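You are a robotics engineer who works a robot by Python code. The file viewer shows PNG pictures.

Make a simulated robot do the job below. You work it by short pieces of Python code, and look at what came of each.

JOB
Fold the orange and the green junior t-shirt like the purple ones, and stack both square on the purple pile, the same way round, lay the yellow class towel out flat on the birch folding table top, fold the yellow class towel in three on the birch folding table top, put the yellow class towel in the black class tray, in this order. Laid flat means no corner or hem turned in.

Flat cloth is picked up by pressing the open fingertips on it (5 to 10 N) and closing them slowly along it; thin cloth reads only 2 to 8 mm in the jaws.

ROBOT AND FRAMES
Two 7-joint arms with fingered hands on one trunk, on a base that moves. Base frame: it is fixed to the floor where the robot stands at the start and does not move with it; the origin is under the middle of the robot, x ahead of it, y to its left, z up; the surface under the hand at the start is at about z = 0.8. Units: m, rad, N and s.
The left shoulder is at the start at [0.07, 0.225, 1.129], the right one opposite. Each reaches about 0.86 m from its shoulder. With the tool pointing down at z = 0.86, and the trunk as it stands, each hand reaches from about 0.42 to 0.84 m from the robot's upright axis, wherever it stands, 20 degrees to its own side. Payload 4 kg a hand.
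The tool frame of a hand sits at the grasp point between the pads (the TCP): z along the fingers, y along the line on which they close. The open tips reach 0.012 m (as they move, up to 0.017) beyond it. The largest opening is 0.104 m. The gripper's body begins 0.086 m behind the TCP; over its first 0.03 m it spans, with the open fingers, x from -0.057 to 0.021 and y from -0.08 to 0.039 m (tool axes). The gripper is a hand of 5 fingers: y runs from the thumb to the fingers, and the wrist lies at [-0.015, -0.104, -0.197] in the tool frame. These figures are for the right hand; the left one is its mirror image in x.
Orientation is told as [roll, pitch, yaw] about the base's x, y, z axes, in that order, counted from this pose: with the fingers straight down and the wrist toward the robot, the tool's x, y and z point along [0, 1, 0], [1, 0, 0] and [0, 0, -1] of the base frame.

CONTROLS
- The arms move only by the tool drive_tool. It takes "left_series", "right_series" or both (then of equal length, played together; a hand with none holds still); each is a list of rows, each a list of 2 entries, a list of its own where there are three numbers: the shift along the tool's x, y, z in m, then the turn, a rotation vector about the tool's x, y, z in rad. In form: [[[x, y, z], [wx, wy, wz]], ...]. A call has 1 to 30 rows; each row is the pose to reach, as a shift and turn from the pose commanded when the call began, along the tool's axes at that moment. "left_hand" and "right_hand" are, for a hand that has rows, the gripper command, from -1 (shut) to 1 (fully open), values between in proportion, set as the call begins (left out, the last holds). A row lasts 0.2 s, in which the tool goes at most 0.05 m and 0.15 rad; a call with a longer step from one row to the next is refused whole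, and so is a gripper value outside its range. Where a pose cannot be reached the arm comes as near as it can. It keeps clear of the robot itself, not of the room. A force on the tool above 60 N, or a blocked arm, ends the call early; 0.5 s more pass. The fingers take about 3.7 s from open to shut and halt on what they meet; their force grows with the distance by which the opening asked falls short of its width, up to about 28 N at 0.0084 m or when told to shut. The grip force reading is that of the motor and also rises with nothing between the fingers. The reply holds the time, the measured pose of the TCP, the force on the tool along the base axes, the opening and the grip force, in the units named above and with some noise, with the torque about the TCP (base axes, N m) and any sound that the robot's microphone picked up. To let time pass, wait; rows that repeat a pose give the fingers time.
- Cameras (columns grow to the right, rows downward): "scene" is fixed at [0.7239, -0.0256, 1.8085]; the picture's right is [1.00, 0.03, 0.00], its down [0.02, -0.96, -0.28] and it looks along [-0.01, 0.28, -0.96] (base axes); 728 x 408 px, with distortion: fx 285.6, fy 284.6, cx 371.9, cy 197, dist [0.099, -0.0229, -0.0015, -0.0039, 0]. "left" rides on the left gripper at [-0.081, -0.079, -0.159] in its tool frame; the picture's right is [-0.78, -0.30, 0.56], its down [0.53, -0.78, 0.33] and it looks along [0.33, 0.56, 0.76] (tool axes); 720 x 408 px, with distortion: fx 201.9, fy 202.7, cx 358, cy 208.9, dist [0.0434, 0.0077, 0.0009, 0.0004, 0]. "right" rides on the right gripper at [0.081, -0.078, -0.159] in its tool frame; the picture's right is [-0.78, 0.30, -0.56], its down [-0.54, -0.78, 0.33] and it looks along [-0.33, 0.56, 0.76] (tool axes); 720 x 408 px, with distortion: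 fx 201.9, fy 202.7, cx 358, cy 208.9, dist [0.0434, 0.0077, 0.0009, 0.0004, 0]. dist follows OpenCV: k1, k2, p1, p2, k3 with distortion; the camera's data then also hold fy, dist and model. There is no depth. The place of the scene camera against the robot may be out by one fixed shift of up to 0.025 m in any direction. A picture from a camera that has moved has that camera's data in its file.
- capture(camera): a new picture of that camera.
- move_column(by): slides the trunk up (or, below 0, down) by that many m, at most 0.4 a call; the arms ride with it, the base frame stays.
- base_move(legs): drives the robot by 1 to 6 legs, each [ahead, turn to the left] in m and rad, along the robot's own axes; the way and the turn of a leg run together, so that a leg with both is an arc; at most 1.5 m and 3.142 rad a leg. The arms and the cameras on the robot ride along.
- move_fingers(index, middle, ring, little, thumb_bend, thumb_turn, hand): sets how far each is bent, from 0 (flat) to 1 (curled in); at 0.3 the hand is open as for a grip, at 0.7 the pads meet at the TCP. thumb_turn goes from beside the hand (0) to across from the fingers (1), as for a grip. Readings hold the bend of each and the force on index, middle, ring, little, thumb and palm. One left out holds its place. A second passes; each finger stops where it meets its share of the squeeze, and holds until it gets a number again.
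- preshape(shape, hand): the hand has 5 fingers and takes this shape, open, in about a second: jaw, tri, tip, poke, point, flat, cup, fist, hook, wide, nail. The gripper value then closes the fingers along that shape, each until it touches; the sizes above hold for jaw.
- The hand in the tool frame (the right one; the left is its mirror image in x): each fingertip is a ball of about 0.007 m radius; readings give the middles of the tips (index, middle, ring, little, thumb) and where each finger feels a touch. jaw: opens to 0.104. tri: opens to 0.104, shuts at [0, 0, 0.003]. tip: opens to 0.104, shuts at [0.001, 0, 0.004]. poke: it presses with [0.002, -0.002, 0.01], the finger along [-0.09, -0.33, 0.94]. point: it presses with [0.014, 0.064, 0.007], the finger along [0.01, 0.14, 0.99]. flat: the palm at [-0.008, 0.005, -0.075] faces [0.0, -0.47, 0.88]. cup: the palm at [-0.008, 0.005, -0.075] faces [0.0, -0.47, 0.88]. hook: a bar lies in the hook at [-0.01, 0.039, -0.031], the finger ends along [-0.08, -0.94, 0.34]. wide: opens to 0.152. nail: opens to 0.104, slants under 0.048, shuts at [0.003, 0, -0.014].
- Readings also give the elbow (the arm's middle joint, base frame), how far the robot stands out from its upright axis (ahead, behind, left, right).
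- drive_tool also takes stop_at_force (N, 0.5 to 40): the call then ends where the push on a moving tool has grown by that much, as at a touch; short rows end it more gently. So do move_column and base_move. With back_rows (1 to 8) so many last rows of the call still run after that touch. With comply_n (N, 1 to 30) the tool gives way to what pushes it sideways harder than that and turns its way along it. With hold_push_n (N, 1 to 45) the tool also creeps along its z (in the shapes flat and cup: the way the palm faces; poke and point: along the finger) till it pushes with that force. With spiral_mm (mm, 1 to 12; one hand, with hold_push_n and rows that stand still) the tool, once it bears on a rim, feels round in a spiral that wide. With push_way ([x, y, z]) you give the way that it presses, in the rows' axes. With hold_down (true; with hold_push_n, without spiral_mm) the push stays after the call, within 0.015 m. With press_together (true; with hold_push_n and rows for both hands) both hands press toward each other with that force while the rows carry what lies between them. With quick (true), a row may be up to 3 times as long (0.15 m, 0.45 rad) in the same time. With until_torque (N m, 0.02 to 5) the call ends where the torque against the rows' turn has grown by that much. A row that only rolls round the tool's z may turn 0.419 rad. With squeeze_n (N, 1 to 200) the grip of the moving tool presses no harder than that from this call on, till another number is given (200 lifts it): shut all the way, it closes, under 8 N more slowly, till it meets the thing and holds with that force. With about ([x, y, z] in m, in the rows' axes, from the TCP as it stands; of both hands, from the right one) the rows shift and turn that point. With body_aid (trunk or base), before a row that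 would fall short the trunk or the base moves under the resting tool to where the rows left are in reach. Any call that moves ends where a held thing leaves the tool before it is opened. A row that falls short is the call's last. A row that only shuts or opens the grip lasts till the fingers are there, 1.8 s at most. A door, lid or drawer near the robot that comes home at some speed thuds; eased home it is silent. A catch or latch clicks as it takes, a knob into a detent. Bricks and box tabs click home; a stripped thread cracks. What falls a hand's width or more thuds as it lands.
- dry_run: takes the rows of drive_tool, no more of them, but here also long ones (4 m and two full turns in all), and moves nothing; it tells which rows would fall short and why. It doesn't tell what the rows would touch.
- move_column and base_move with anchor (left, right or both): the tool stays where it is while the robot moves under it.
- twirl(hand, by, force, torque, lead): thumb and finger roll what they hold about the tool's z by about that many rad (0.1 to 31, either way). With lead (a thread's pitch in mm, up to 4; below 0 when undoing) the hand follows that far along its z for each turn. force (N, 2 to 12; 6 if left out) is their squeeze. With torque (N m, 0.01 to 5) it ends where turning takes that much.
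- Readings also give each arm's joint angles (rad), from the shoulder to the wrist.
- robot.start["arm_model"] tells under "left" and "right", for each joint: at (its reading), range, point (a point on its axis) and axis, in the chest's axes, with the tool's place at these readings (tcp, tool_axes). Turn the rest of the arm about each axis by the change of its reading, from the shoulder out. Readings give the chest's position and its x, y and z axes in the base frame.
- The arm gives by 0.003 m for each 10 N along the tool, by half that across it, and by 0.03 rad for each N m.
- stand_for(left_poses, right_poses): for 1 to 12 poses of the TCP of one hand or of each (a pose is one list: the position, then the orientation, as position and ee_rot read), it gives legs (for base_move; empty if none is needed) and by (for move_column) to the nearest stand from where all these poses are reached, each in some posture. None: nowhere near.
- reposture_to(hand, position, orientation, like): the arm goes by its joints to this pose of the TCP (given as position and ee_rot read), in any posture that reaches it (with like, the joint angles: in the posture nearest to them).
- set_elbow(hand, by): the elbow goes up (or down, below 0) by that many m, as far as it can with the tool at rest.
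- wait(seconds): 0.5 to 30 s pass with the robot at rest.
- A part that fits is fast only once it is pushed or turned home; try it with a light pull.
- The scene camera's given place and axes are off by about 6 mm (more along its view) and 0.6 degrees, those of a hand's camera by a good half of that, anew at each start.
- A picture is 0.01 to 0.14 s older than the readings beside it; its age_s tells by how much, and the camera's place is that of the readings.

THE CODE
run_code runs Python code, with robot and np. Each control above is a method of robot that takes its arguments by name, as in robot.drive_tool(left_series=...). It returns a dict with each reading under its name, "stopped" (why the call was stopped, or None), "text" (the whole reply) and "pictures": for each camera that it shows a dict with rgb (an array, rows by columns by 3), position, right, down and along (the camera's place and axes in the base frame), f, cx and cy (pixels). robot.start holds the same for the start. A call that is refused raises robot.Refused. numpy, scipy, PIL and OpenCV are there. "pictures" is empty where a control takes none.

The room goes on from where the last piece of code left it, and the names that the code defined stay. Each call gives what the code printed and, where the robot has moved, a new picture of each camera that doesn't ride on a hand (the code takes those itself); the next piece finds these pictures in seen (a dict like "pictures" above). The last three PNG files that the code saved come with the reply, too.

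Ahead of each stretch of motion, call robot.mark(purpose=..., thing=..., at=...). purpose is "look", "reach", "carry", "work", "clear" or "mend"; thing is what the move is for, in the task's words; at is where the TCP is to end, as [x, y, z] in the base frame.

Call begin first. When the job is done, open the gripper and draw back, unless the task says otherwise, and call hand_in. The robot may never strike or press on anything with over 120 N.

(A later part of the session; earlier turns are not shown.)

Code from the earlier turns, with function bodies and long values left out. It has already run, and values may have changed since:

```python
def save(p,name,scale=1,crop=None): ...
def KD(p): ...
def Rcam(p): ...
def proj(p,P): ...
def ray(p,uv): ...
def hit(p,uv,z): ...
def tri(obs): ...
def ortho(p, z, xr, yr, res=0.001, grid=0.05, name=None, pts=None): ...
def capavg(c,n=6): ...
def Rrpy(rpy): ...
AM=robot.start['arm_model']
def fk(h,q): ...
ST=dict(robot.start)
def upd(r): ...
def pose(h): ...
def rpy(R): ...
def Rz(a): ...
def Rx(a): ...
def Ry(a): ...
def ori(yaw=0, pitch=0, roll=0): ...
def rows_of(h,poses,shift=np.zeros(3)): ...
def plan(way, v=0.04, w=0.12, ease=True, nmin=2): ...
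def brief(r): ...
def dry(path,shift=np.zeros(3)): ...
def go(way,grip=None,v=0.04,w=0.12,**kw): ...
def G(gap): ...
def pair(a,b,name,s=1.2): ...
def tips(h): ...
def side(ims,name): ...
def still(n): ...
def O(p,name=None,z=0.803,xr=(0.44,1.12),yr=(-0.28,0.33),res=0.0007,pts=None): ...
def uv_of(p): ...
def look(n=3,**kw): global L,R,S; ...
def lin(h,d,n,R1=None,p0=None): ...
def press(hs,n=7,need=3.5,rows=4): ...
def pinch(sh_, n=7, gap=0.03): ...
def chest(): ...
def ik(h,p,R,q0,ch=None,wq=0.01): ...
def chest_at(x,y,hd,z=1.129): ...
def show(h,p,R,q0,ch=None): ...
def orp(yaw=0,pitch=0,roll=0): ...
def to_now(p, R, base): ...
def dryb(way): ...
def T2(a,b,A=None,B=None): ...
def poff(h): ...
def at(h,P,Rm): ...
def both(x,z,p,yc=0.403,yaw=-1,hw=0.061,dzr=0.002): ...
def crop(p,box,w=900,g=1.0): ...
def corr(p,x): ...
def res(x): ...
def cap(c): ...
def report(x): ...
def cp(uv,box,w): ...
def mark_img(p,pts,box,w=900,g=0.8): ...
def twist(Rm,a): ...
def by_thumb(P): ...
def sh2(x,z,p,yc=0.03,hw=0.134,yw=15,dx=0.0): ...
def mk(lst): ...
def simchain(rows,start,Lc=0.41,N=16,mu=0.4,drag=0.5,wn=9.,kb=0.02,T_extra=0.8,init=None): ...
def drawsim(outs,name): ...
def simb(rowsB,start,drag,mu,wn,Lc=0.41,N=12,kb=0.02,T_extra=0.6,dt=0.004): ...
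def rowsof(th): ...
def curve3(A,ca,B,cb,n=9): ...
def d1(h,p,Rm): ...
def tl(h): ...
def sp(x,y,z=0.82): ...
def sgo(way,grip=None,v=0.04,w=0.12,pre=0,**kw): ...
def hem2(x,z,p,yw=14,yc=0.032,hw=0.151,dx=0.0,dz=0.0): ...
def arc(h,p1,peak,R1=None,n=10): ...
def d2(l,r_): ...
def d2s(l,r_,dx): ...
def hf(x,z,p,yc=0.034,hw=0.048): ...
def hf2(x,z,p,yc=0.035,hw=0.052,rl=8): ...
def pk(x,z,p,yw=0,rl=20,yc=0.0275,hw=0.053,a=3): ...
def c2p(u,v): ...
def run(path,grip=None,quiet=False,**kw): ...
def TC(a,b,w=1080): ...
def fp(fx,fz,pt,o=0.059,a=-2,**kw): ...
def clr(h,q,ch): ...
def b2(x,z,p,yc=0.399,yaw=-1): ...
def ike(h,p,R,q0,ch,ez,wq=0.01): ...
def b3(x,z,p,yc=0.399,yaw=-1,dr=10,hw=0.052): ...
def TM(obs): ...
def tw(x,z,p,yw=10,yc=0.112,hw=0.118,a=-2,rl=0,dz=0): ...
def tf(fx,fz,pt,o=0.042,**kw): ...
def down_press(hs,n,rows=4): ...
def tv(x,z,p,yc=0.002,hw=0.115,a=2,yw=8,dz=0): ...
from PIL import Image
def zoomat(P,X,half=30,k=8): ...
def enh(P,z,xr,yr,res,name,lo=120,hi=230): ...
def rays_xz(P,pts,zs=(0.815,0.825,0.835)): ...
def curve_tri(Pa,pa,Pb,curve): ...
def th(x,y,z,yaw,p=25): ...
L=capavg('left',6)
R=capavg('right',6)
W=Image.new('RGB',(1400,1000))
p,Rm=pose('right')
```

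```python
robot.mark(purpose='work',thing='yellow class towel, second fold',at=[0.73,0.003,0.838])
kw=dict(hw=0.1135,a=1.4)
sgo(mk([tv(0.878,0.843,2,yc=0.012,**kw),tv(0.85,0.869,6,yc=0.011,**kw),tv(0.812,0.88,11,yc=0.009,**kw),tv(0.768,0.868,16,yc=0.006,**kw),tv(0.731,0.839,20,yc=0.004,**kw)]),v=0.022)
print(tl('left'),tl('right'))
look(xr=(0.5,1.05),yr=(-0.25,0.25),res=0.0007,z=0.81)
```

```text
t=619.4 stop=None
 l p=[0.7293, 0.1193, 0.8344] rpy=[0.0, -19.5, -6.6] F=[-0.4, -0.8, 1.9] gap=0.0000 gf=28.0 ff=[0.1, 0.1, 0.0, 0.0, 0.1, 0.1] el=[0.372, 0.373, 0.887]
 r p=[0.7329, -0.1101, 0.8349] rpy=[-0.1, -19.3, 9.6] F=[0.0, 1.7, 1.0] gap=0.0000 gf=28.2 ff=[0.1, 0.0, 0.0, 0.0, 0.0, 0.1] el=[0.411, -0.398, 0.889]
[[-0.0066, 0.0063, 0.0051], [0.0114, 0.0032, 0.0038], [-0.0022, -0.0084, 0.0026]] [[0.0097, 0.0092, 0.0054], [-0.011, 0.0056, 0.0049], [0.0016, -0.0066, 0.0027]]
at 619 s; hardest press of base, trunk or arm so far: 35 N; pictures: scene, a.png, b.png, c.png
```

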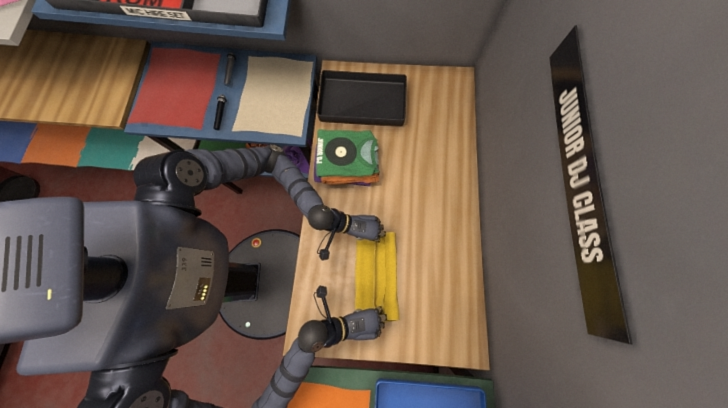

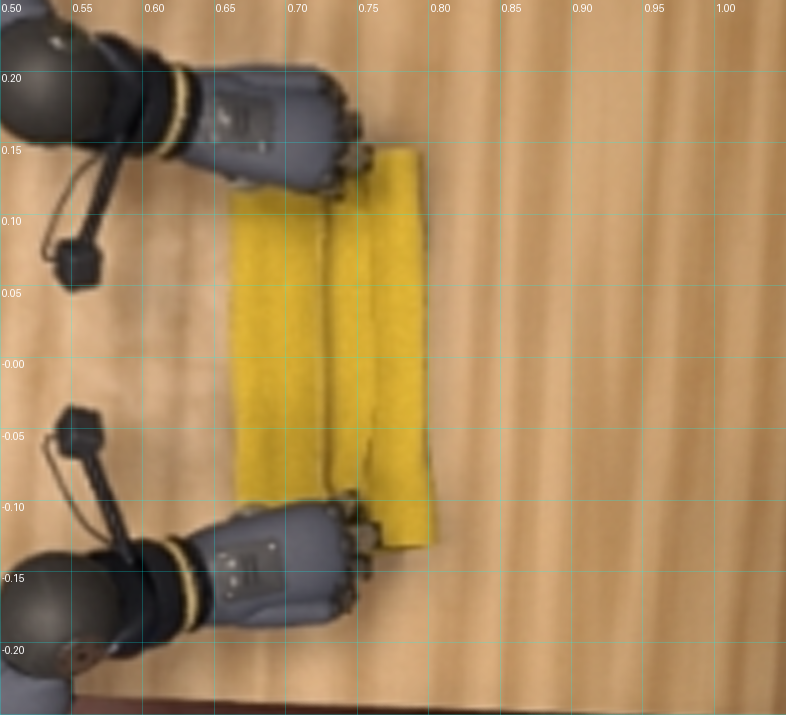

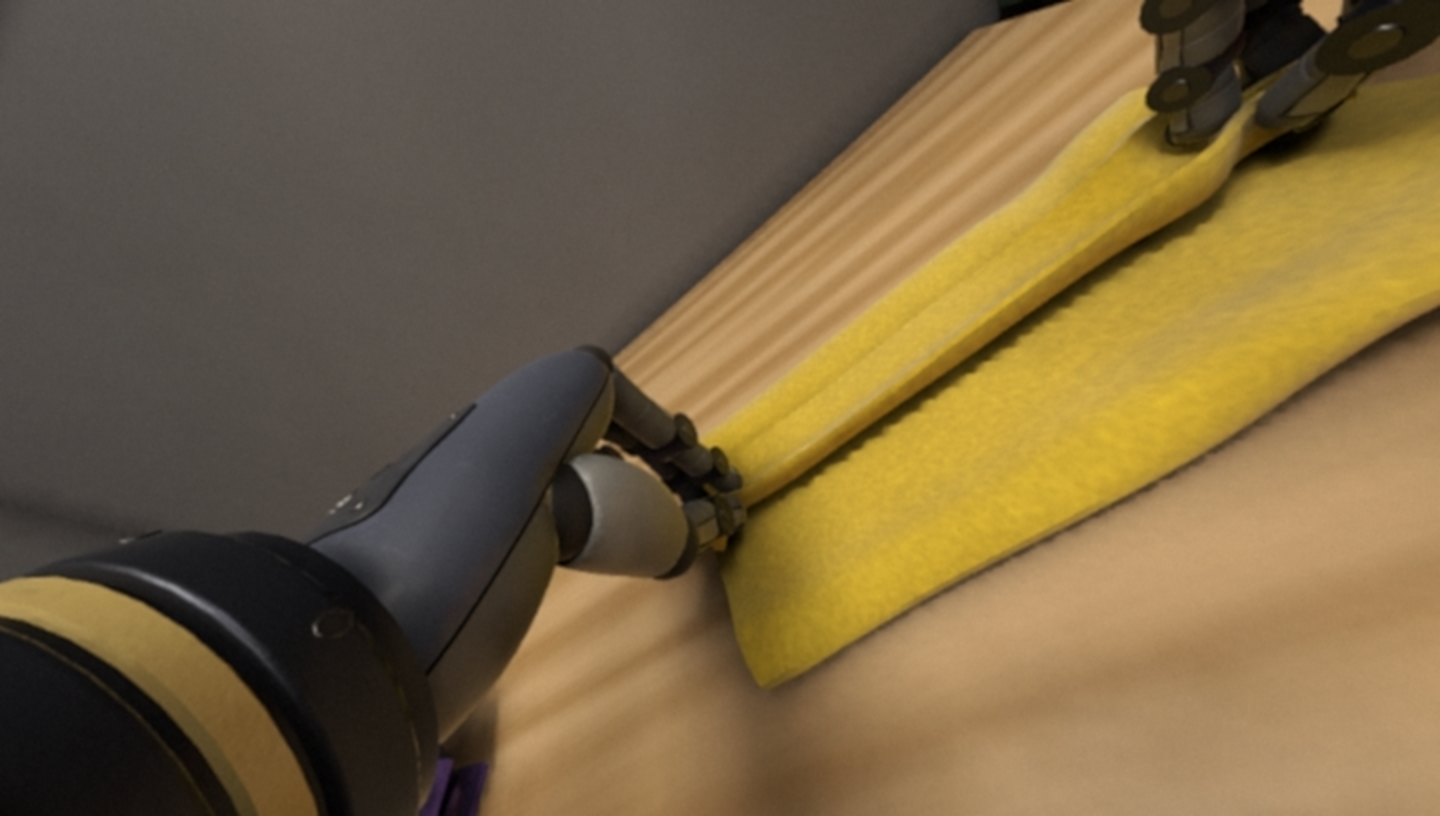

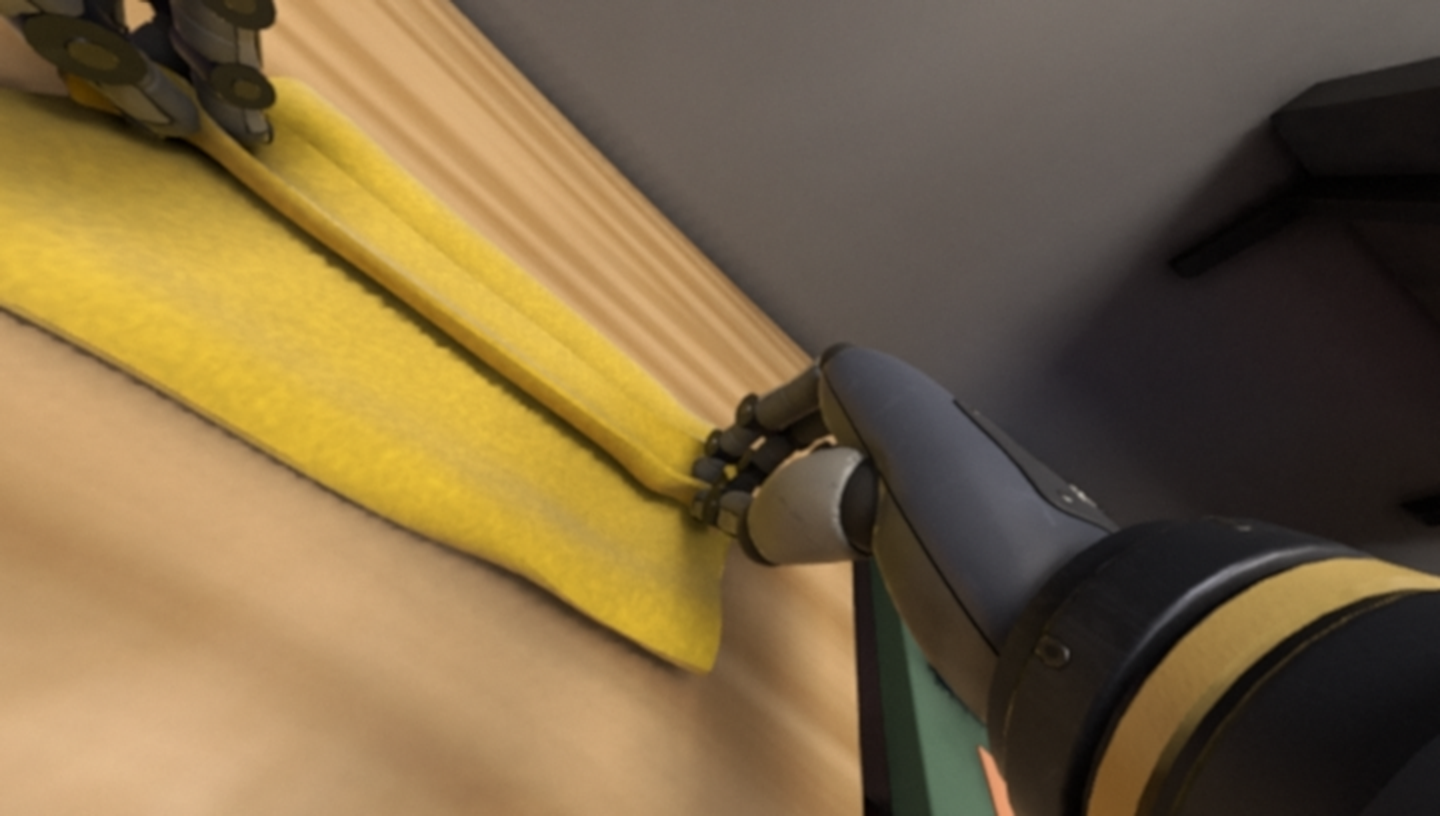

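```python
robot.mark(purpose='clear',thing='yellow class towel, second fold',at=[0.75,0.003,0.865])
kw=dict(hw=0.1135,a=1.4,yc=0.004)
sgo(mk([tv(0.728,0.842,15,**kw),tv(0.73,0.855,4,**kw),tv(0.748,0.868,-18,**dict(kw,hw=0.11,yw=12))]),grip={'left':G(0.042),'right':G(0.042)},v=0.008,w=0.075,pre=2)
print(tl('left'),tl('right'))
look(xr=(0.5,1.05),yr=(-0.25,0.25),res=0.0007,z=0.81)
for h in ['left','right']: print(h,np.round(tips(h),4).tolist())
```

```text
t=623.3 stop=None
 l p=[0.7448, 0.1147, 0.8673] rpy=[0.0, 18.2, -10.7] F=[-0.2, 1.9, 0.2] gap=0.0416 gf=0.1 ff=[0.0, 0.1, 0.0, 0.1, 0.1, 0.1] el=[0.497, 0.314, 0.948]
 r p=[0.751, -0.1068, 0.8683] rpy=[0.1, 17.8, 13.5] F=[-0.8, 0.7, 0.5] gap=0.0432 gf=0.0 ff=[0.0, 0.0, 0.0, 0.0, 0.1, 0.0] el=[0.526, -0.329, 0.945]
[[-0.0065, 0.0272, 0.0035], [0.0114, 0.028, 0.0043], [-0.001, -0.029, 0.003]] [[0.0054, 0.0288, 0.0042], [-0.0114, 0.0284, 0.0037], [-0.0004, -0.0294, 0.0031]]
left [[0.7679, 0.1037, 0.8555], [0.7717, 0.1212, 0.8545], [0.7755, 0.1354, 0.8586], [0.7851, 0.1504, 0.8695], [0.7166, 0.119, 0.8735]]
right [[0.7751, -0.0954, 0.8555], [0.7788, -0.1118, 0.8561], [0.7843, -0.1272, 0.8591], [0.7933, -0.1413, 0.8699], [0.723, -0.1139, 0.8743]]
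at 623 s; hardest press of base, trunk or arm so far: 35 N; pictures: scene, a.png, b.png, c.png
```

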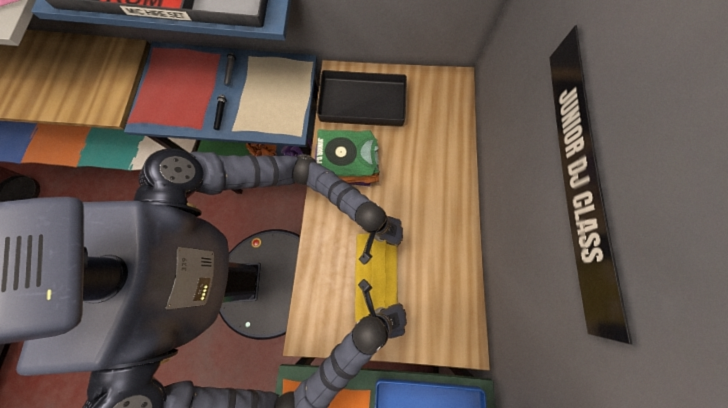

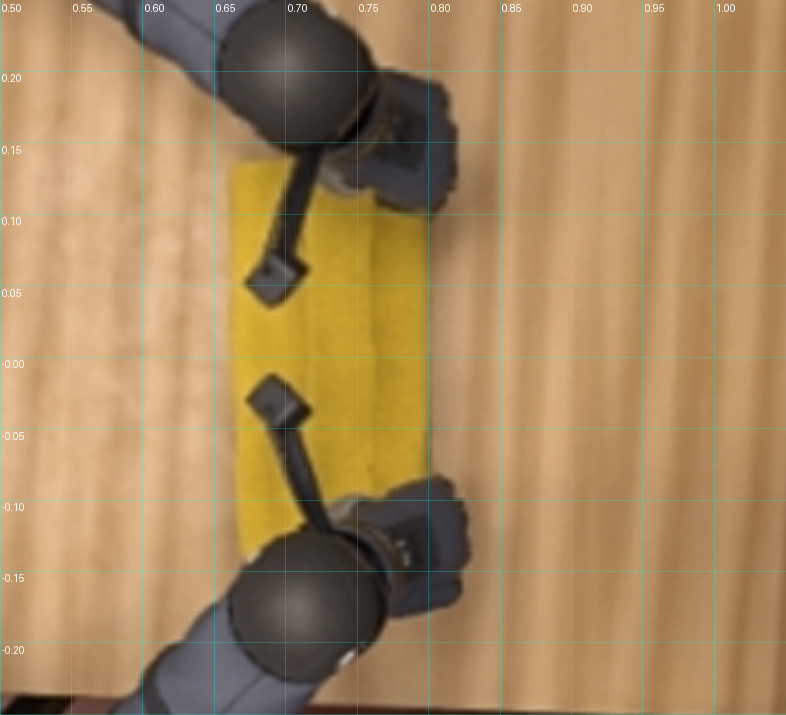

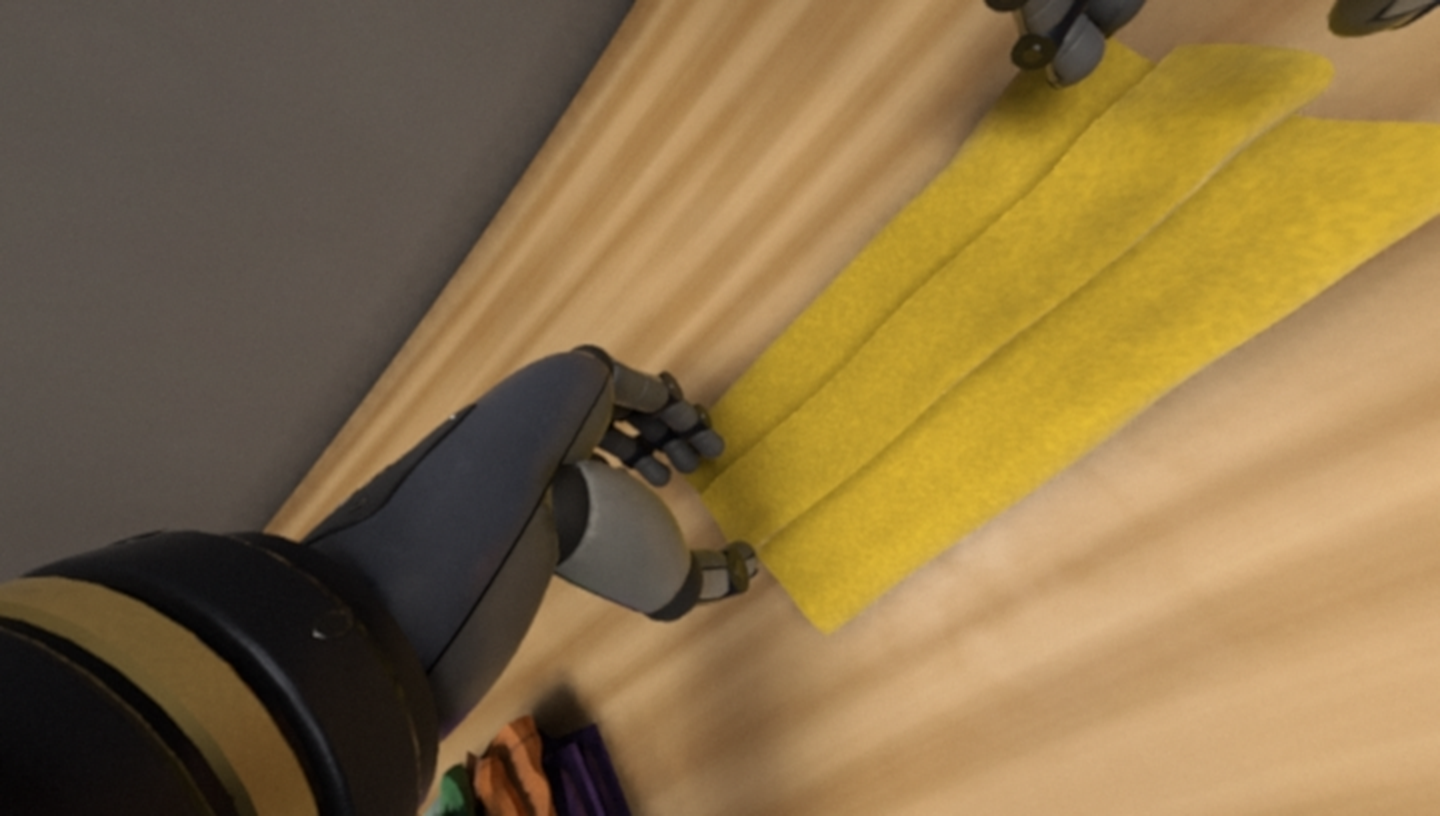

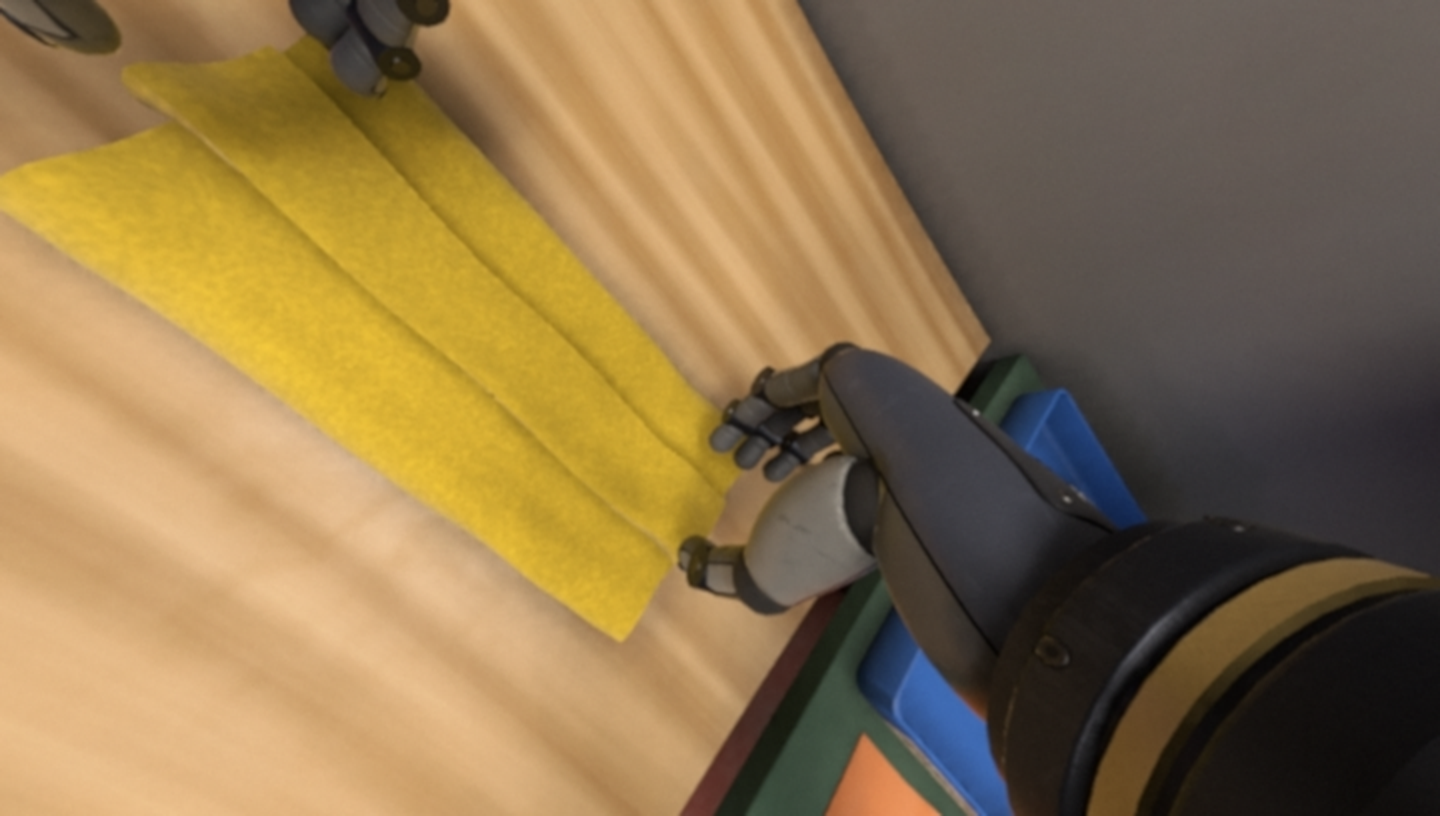

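```python
L=capavg('left',6);R=capavg('right',6);S=capavg('scene',6)
W=Image.new('RGB',(1400,1000))
W.paste(crop(L,(530,0,720,130),700,0.8),(0,0));W.paste(crop(R,(280,190,420,330),500,0.8),(700,0))
W.paste(crop(R,(0,0,190,130),700,0.8),(0,500));W.paste(crop(L,(310,190,450,330),500,0.8),(700,500));W.save('a.png')
TM([(L,(701,493)),(R,(270,47))]);TM([(R,(725,497)),(L,(1180,46))])
print('right edge of tail');curve_tri(L,[(1180,46),(1230,44),(1290,47),(1330,60)],R,[(725,497),(718,520),(708,540),(690,560),(678,568)])
print('right edge flap2');curve_tri(L,[(1115,40),(1135,52),(1152,64)],R,[(750,455),(742,470),(735,483),(725,497)])
print('right edge flap1');curve_tri(L,[(1305,118),(1370,121),(1435,123)],R,[(680,555),(672,568),(650,600),(622,642)])
print('left edge tail');curve_tri(R,[(265,48),(220,61),(170,63),(128,66)],L,[(701,493),(714,515),(726,540),(745,560)])
print('left edge flap1');curve_tri(R,[(170,124),(100,146),(20,167)],L,[(750,545),(762,562),(790,592),(828,635)])
rays_xz(L,[(800,408),(900,307),(1050,172)],zs=(0.815,0.82,0.825));rays_xz(L,[(830,490),(1000,348),(1200,185)],zs=(0.815,0.82,0.825))
enh(S,0.82,(0.62,0.85),(-0.16,0.17),0.0004,'b.png')
```

```text
[0.7581 0.1333 0.8362] [[0.9, 0.9], [1.6, -1.1]]
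[ 0.7618 -0.1275  0.8294] [[-0.6, 0.6], [-1.0, -0.9]]
right edge of tail
(1180, 46) [ 0.7617 -0.1303  0.8256] 0.05
(1230, 44) [ 0.7501 -0.1361  0.8242] 0.02
(1290, 47) [ 0.7353 -0.1365  0.828 ] 0.02
(1330, 60) [ 0.7239 -0.1347  0.8298] 0.05
right edge flap2
(1115, 40) [ 0.7833 -0.1297  0.8202] 0.02
(1135, 52) [ 0.7763 -0.1352  0.8116] 0.03
(1152, 64) [ 0.7693 -0.1386  0.8052] 0.03
right edge flap1
(1305, 118) [ 0.7155 -0.1428  0.8002] 0.02
(1370, 121) [ 0.7019 -0.1388  0.811 ] 0.06
(1435, 123) [ 0.691  -0.1359  0.8194] 0.03
left edge tail
(265, 48) [0.7558 0.1353 0.8334] 0.02
(220, 61) [0.7421 0.1407 0.8266] 0.02
(170, 63) [0.7294 0.1402 0.8308] 0.04
(128, 66) [0.7191 0.1341 0.8406] 0.03
left edge flap1
(170, 124) [0.715  0.1397 0.8112] 0.03
(100, 146) [0.6949 0.1349 0.8174] 0.03
(20, 167) [0.6771 0.1296 0.825 ] 0.07
(800, 408) [[0.761, 0.063], [0.76, 0.063], [0.759, 0.062]]
(900, 307) [[0.764, -0.008], [0.763, -0.007], [0.761, -0.006]]
(1050, 172) [[0.762, -0.087], [0.761, -0.084], [0.76, -0.081]]
(830, 490) [[0.717, 0.082], [0.717, 0.081], [0.717, 0.08]]
(1000, 348) [[0.718, -0.021], [0.718, -0.02], [0.717, -0.019]]
(1200, 185) [[0.719, -0.104], [0.719, -0.101], [0.718, -0.098]]
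at 623 s; hardest press of base, trunk or arm so far: 35 N; pictures: a.png, b.png
```

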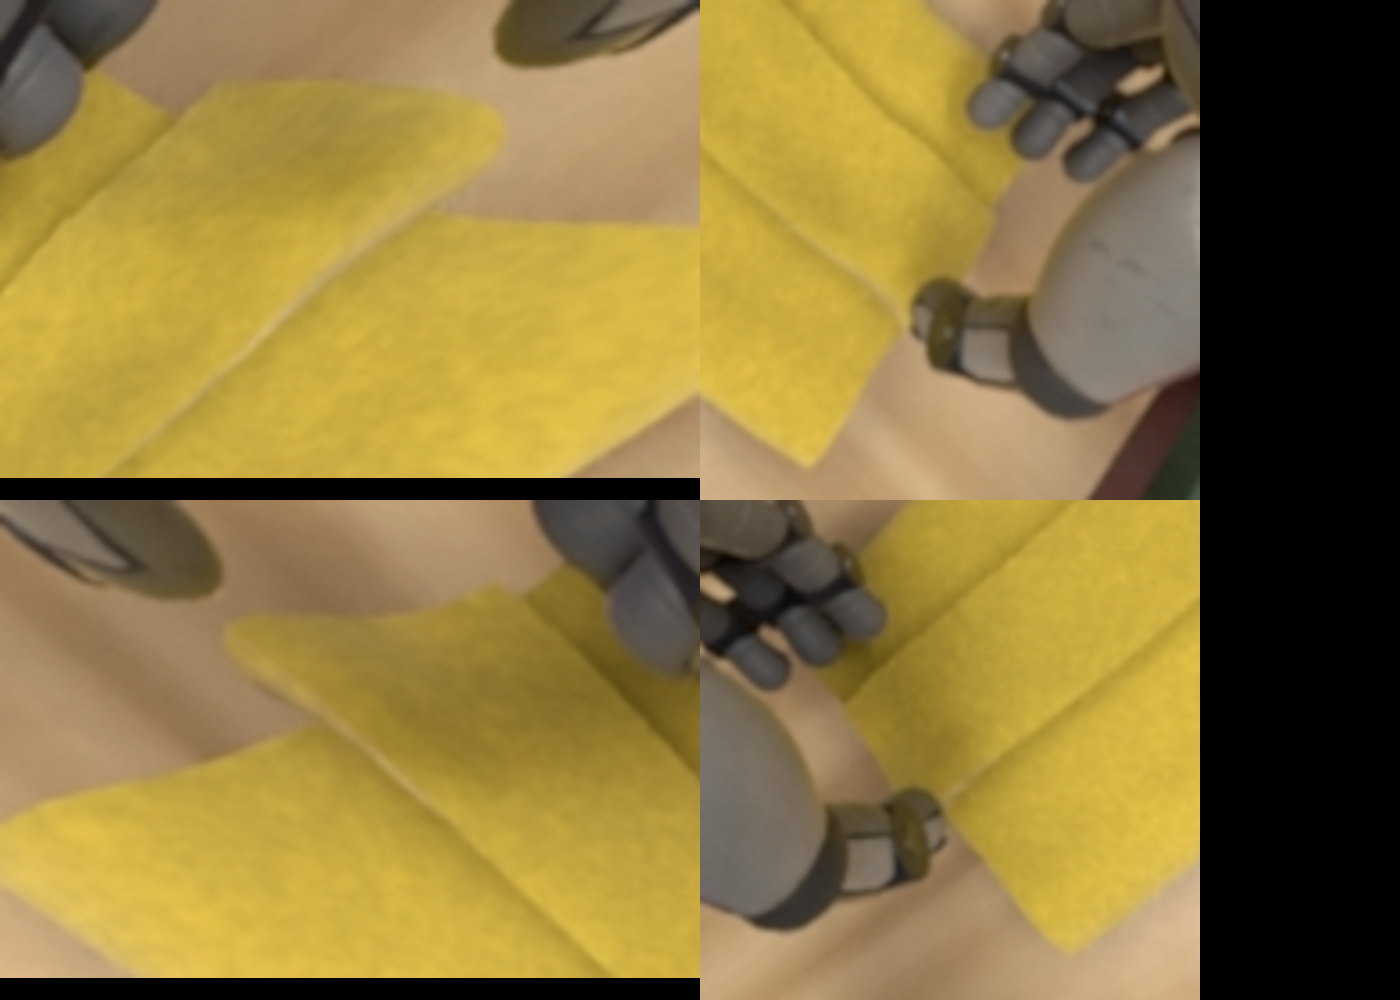

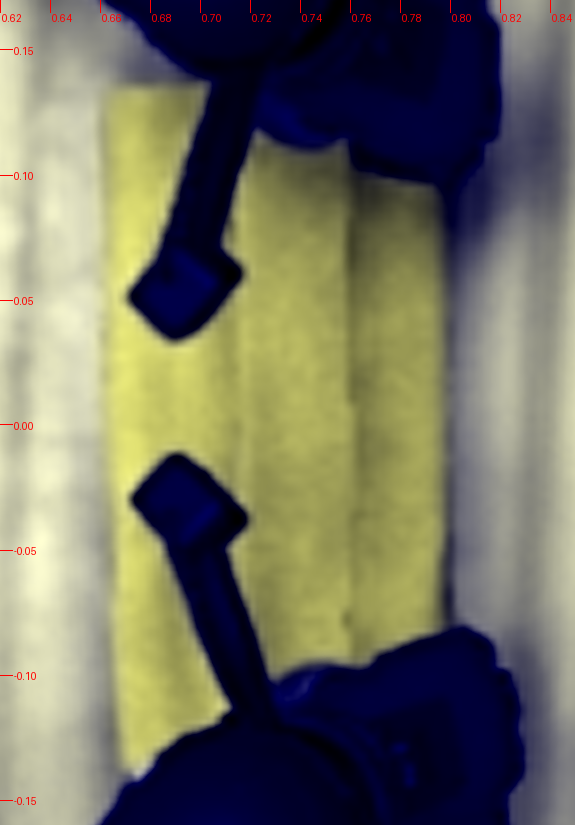

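```python
def fi(h,x,y,z,yaw,p=-22,fy=0.037):
    Rm=ori(yaw,p,0);sx=1 if h=='right' else -1
    return (np.array([x,y,z])-Rm@np.array([-0.003*sx,fy,0.004]),Rm)
robot.mark(purpose='work',thing='yellow class towel, turned-back hem of the second fold',at=[0.675,0.003,0.845])
pts=[(0.779,0.848,0.11),(0.777,0.8295,0.109),(0.76,0.8265,0.108),(0.735,0.826,0.107),(0.712,0.827,0.107)]
way={'left':[fi('left',x-0.001,0.003+hw,z,-8) for x,z,hw in pts],'right':[fi('right',x+0.001,0.003-hw,z,10) for x,z,hw in pts]}
sgo(way,grip={'left':G(0.06),'right':G(0.06)},v=0.011,w=0.08,pre=1)
for h in ['left','right']: print(h,np.round(tips(h),4).tolist())
look(xr=(0.5,1.05),yr=(-0.25,0.25),res=0.0007,z=0.81)
```

```text
t=626.5 stop=None
 l p=[0.679, 0.1114, 0.8448] rpy=[0.0, 21.8, -7.9] F=[0.2, 1.5, -1.3] gap=0.0608 gf=0.1 ff=[0.0, 0.0, 0.0, 0.0, 0.0, 0.1] el=[0.473, 0.342, 0.936]
 r p=[0.6798, -0.1065, 0.8439] rpy=[-0.5, 22.0, 9.7] F=[0.8, 0.7, 1.2] gap=0.0588 gf=0.1 ff=[0.1, 0.0, 0.1, 0.0, 0.0, 0.0] el=[0.506, -0.362, 0.938]
left [[0.7098, 0.101, 0.8275], [0.7127, 0.117, 0.8279], [0.7166, 0.1331, 0.8304], [0.7251, 0.1475, 0.8409], [0.6432, 0.1162, 0.8562]]
right [[0.7109, -0.0955, 0.8266], [0.7149, -0.1115, 0.8268], [0.7194, -0.128, 0.8298], [0.729, -0.1412, 0.8412], [0.6434, -0.1124, 0.8556]]
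at 627 s; hardest press of base, trunk or arm so far: 35 N; pictures: scene, a.png, b.png, c.png
```

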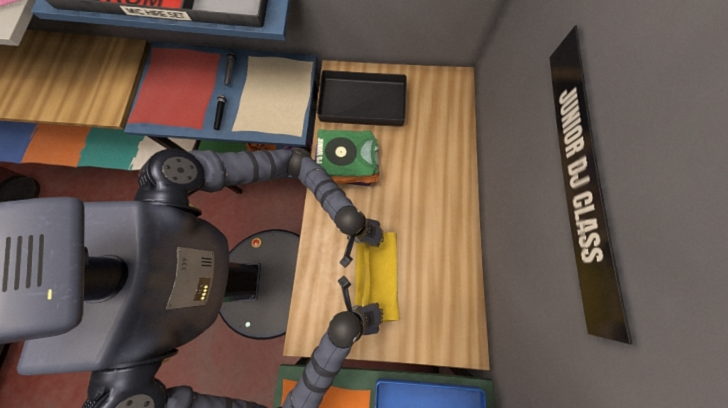

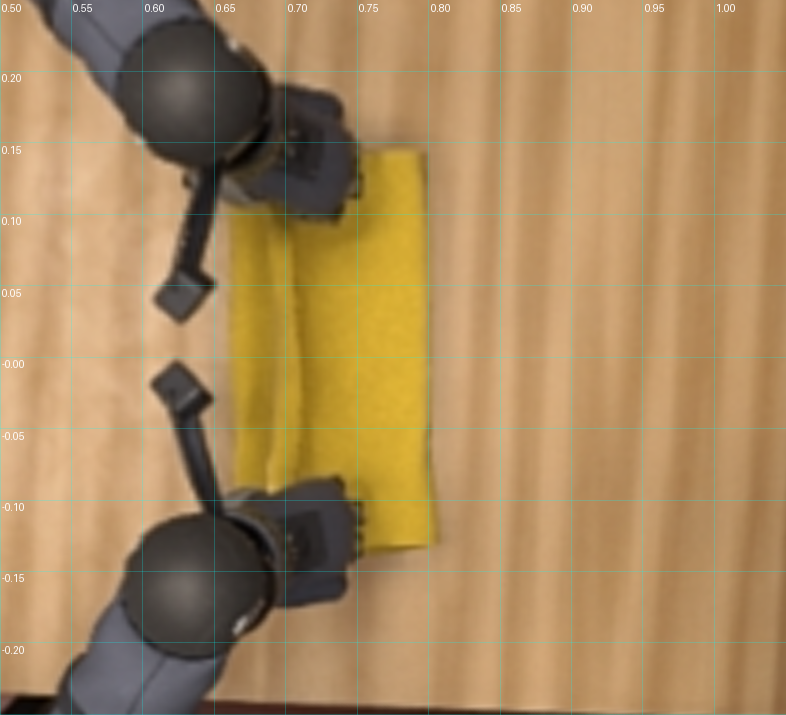

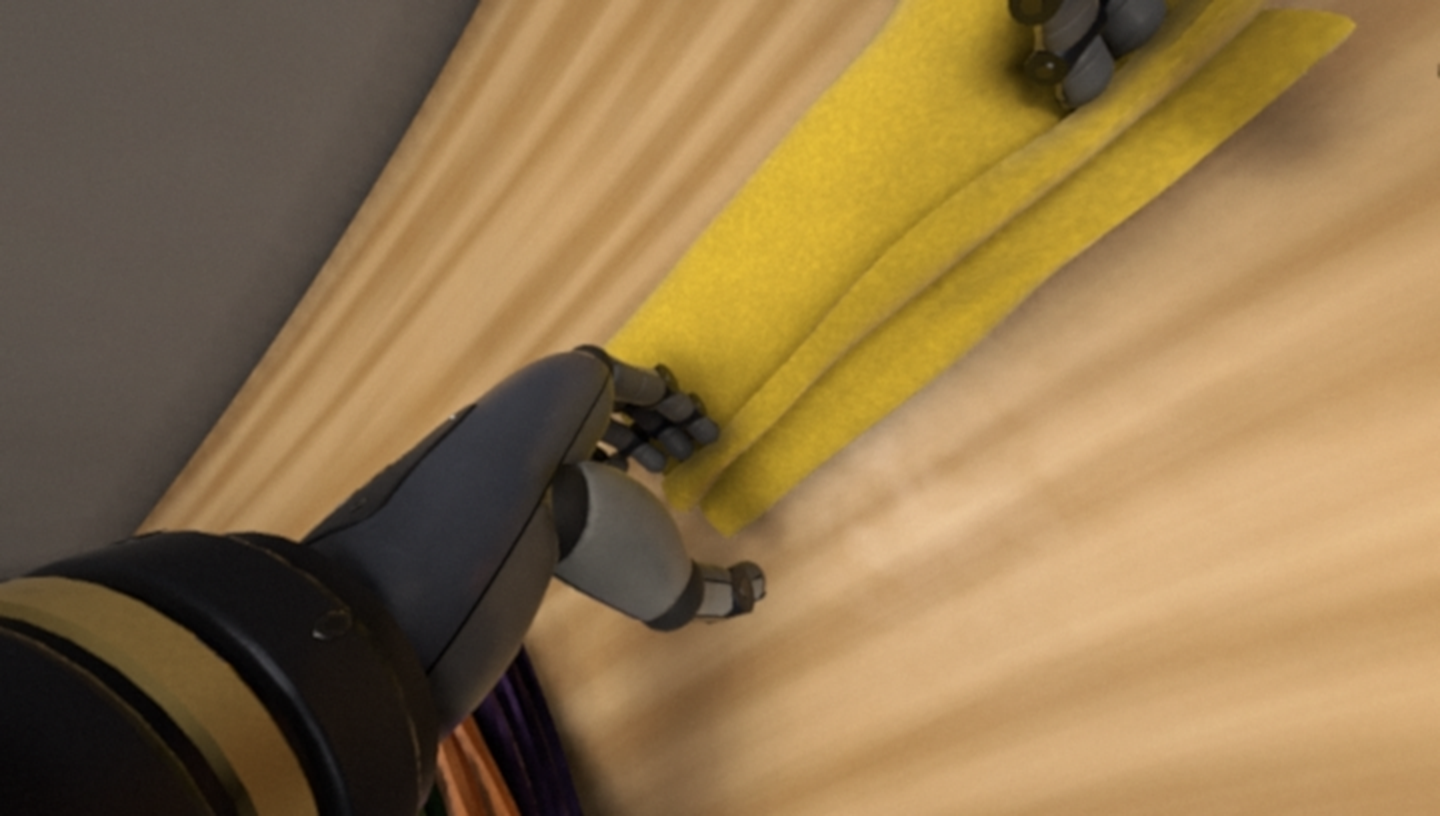

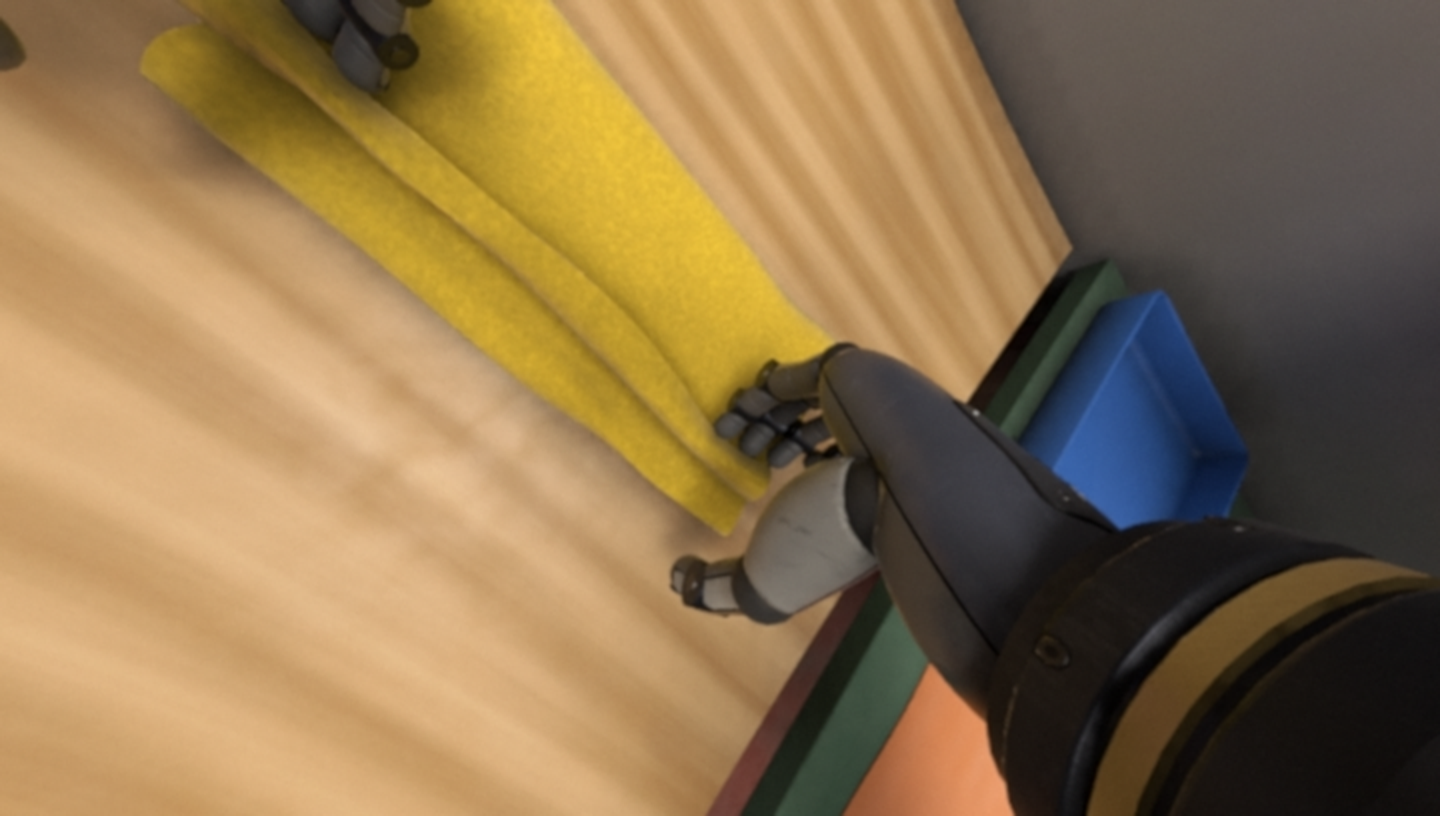

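```python
pts=[(0.695,0.8305,0.107),(0.678,0.8345,0.107),(0.662,0.839,0.107),(0.65,0.856,0.108)]
way={'left':[fi('left',x-0.001,0.003+hw,z,-8,p) for (x,z,hw),p in zip(pts,[-22,-21,-18,-12])],'right':[fi('right',x+0.001,0.003-hw,z,10,p) for (x,z,hw),p in zip(pts,[-22,-21,-18,-12])]}
sgo(way,v=0.011,w=0.08)
for h in ['left','right']: print(h,np.round(tips(h),4).tolist())
look(xr=(0.5,1.05),yr=(-0.25,0.25),res=0.0007,z=0.815)
```

```text
t=628.8 stop=None
 l p=[0.6128, 0.1132, 0.8674] rpy=[0.3, 12.2, -8.1] F=[0.7, 1.4, 0.8] gap=0.0608 gf=0.1 ff=[0.1, 0.0, 0.0, 0.1, 0.1, 0.0] el=[0.449, 0.402, 0.962]
 r p=[0.6159, -0.109, 0.8681] rpy=[0.1, 12.0, 10.3] F=[0.6, 0.4, 0.5] gap=0.0588 gf=0.1 ff=[0.0, 0.0, 0.0, 0.0, 0.0, 0.0] el=[0.494, -0.415, 0.965]
left [[0.646, 0.1023, 0.8556], [0.6489, 0.1184, 0.8562], [0.6524, 0.1345, 0.859], [0.6591, 0.1491, 0.8706], [0.5756, 0.1183, 0.8727]]
right [[0.6493, -0.0971, 0.8568], [0.6534, -0.1131, 0.857], [0.6575, -0.1297, 0.86], [0.6653, -0.1433, 0.8724], [0.5781, -0.1156, 0.8732]]
at 629 s; hardest press of base, trunk or arm so far: 35 N; pictures: scene, a.png, b.png, c.png
```

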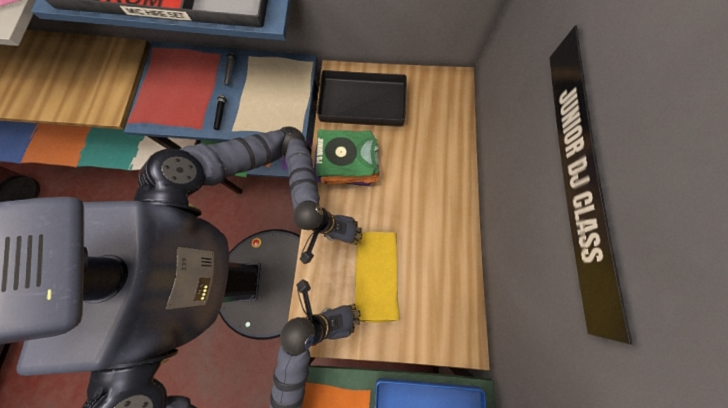

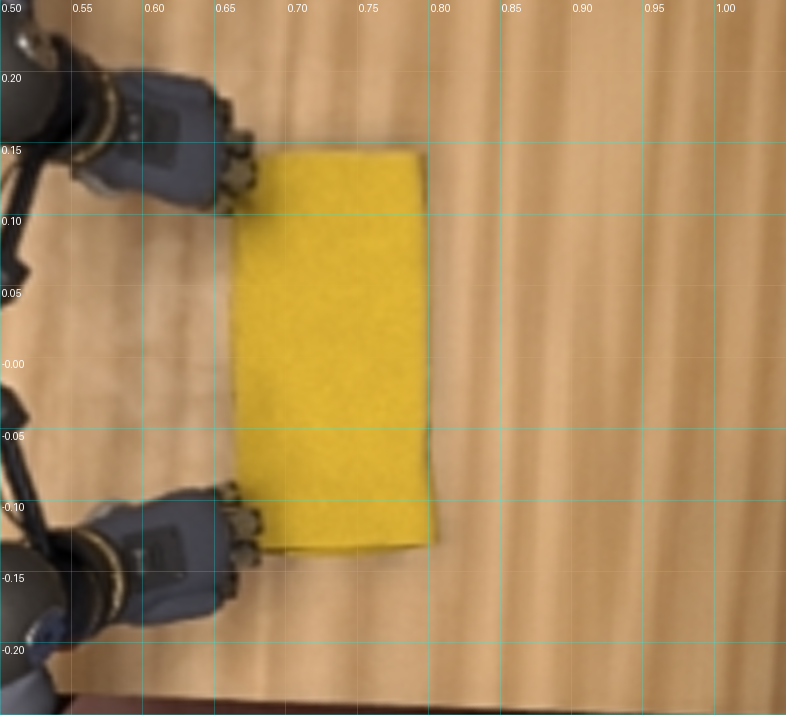

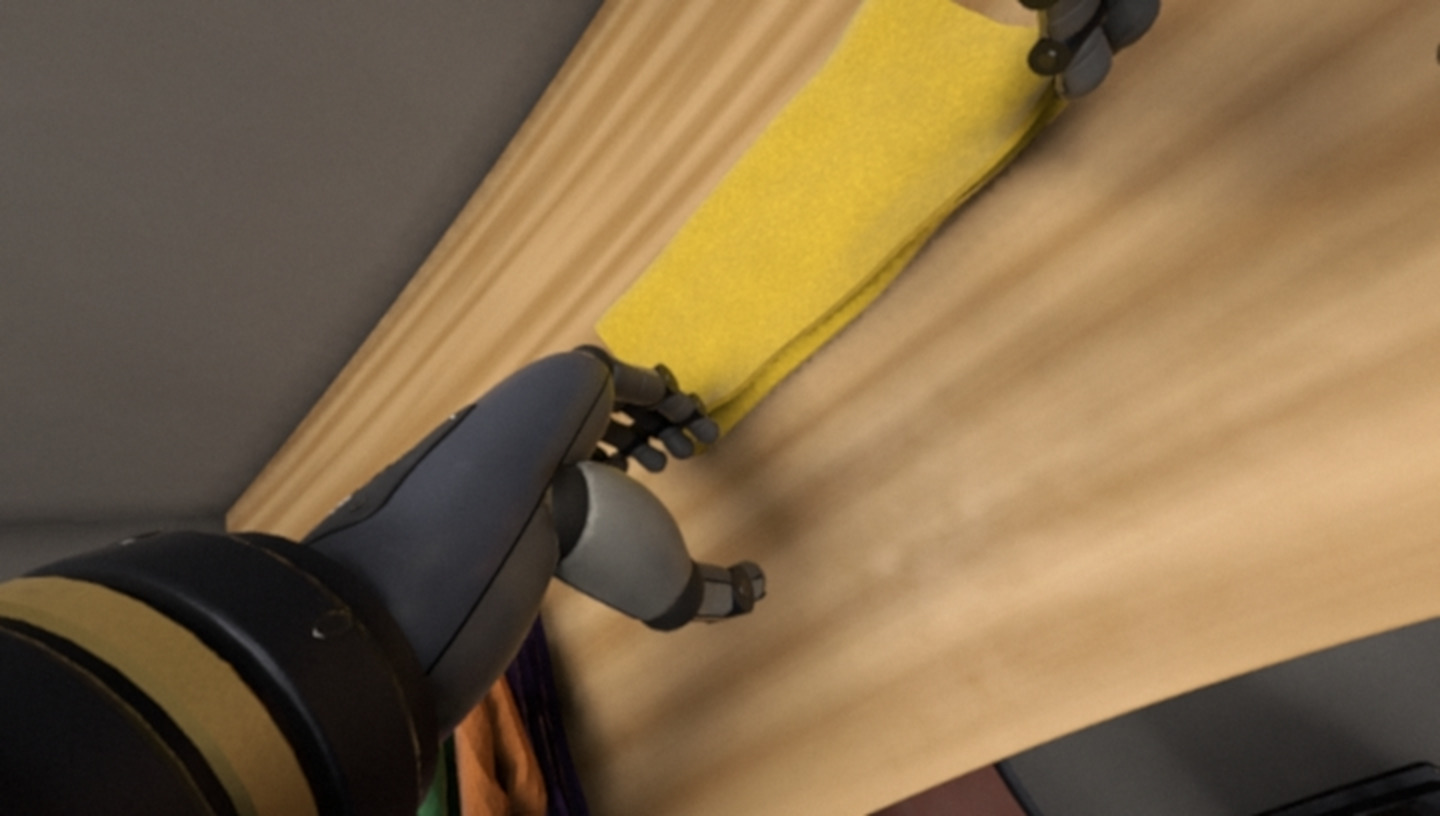

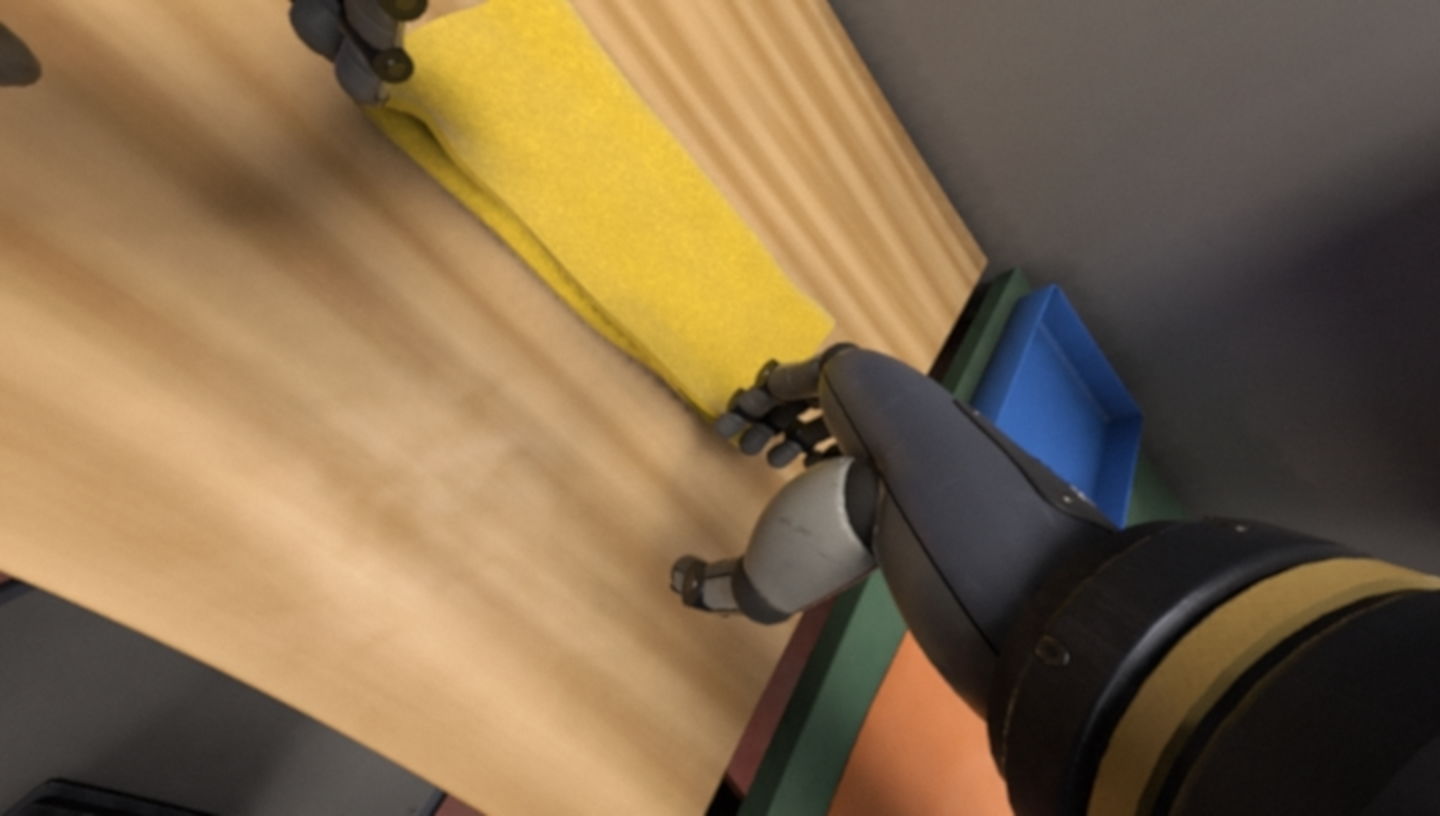

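```python
S=capavg('scene',10)
box=(305,60,420,135);im=crop(S,box,1380,0.55);im.save('a.png')
for h in ['left','right']: print(h,np.round(ST[h+'_joint angles'],2),np.round(AM[h]['range'],2).tolist())
```

```text
left [ 0.78  0.64 -0.94  2.25  0.72 -1.78  0.98] [[-1.15, 2.97], [-0.4, 2.57], [-2.57, 2.57], [0.03, 2.51], [-2.86, 2.86], [-2.01, 2.01], [-3.0, 3.0]]
right [ 0.79  0.64 -0.98  2.28  0.7  -1.81  1.09] [[-1.15, 2.97], [-0.4, 2.57], [-2.57, 2.57], [0.03, 2.51], [-2.86, 2.86], [-2.01, 2.01], [-3.0, 3.0]]
at 629 s; hardest press of base, trunk or arm so far: 35 N; pictures: a.png
```

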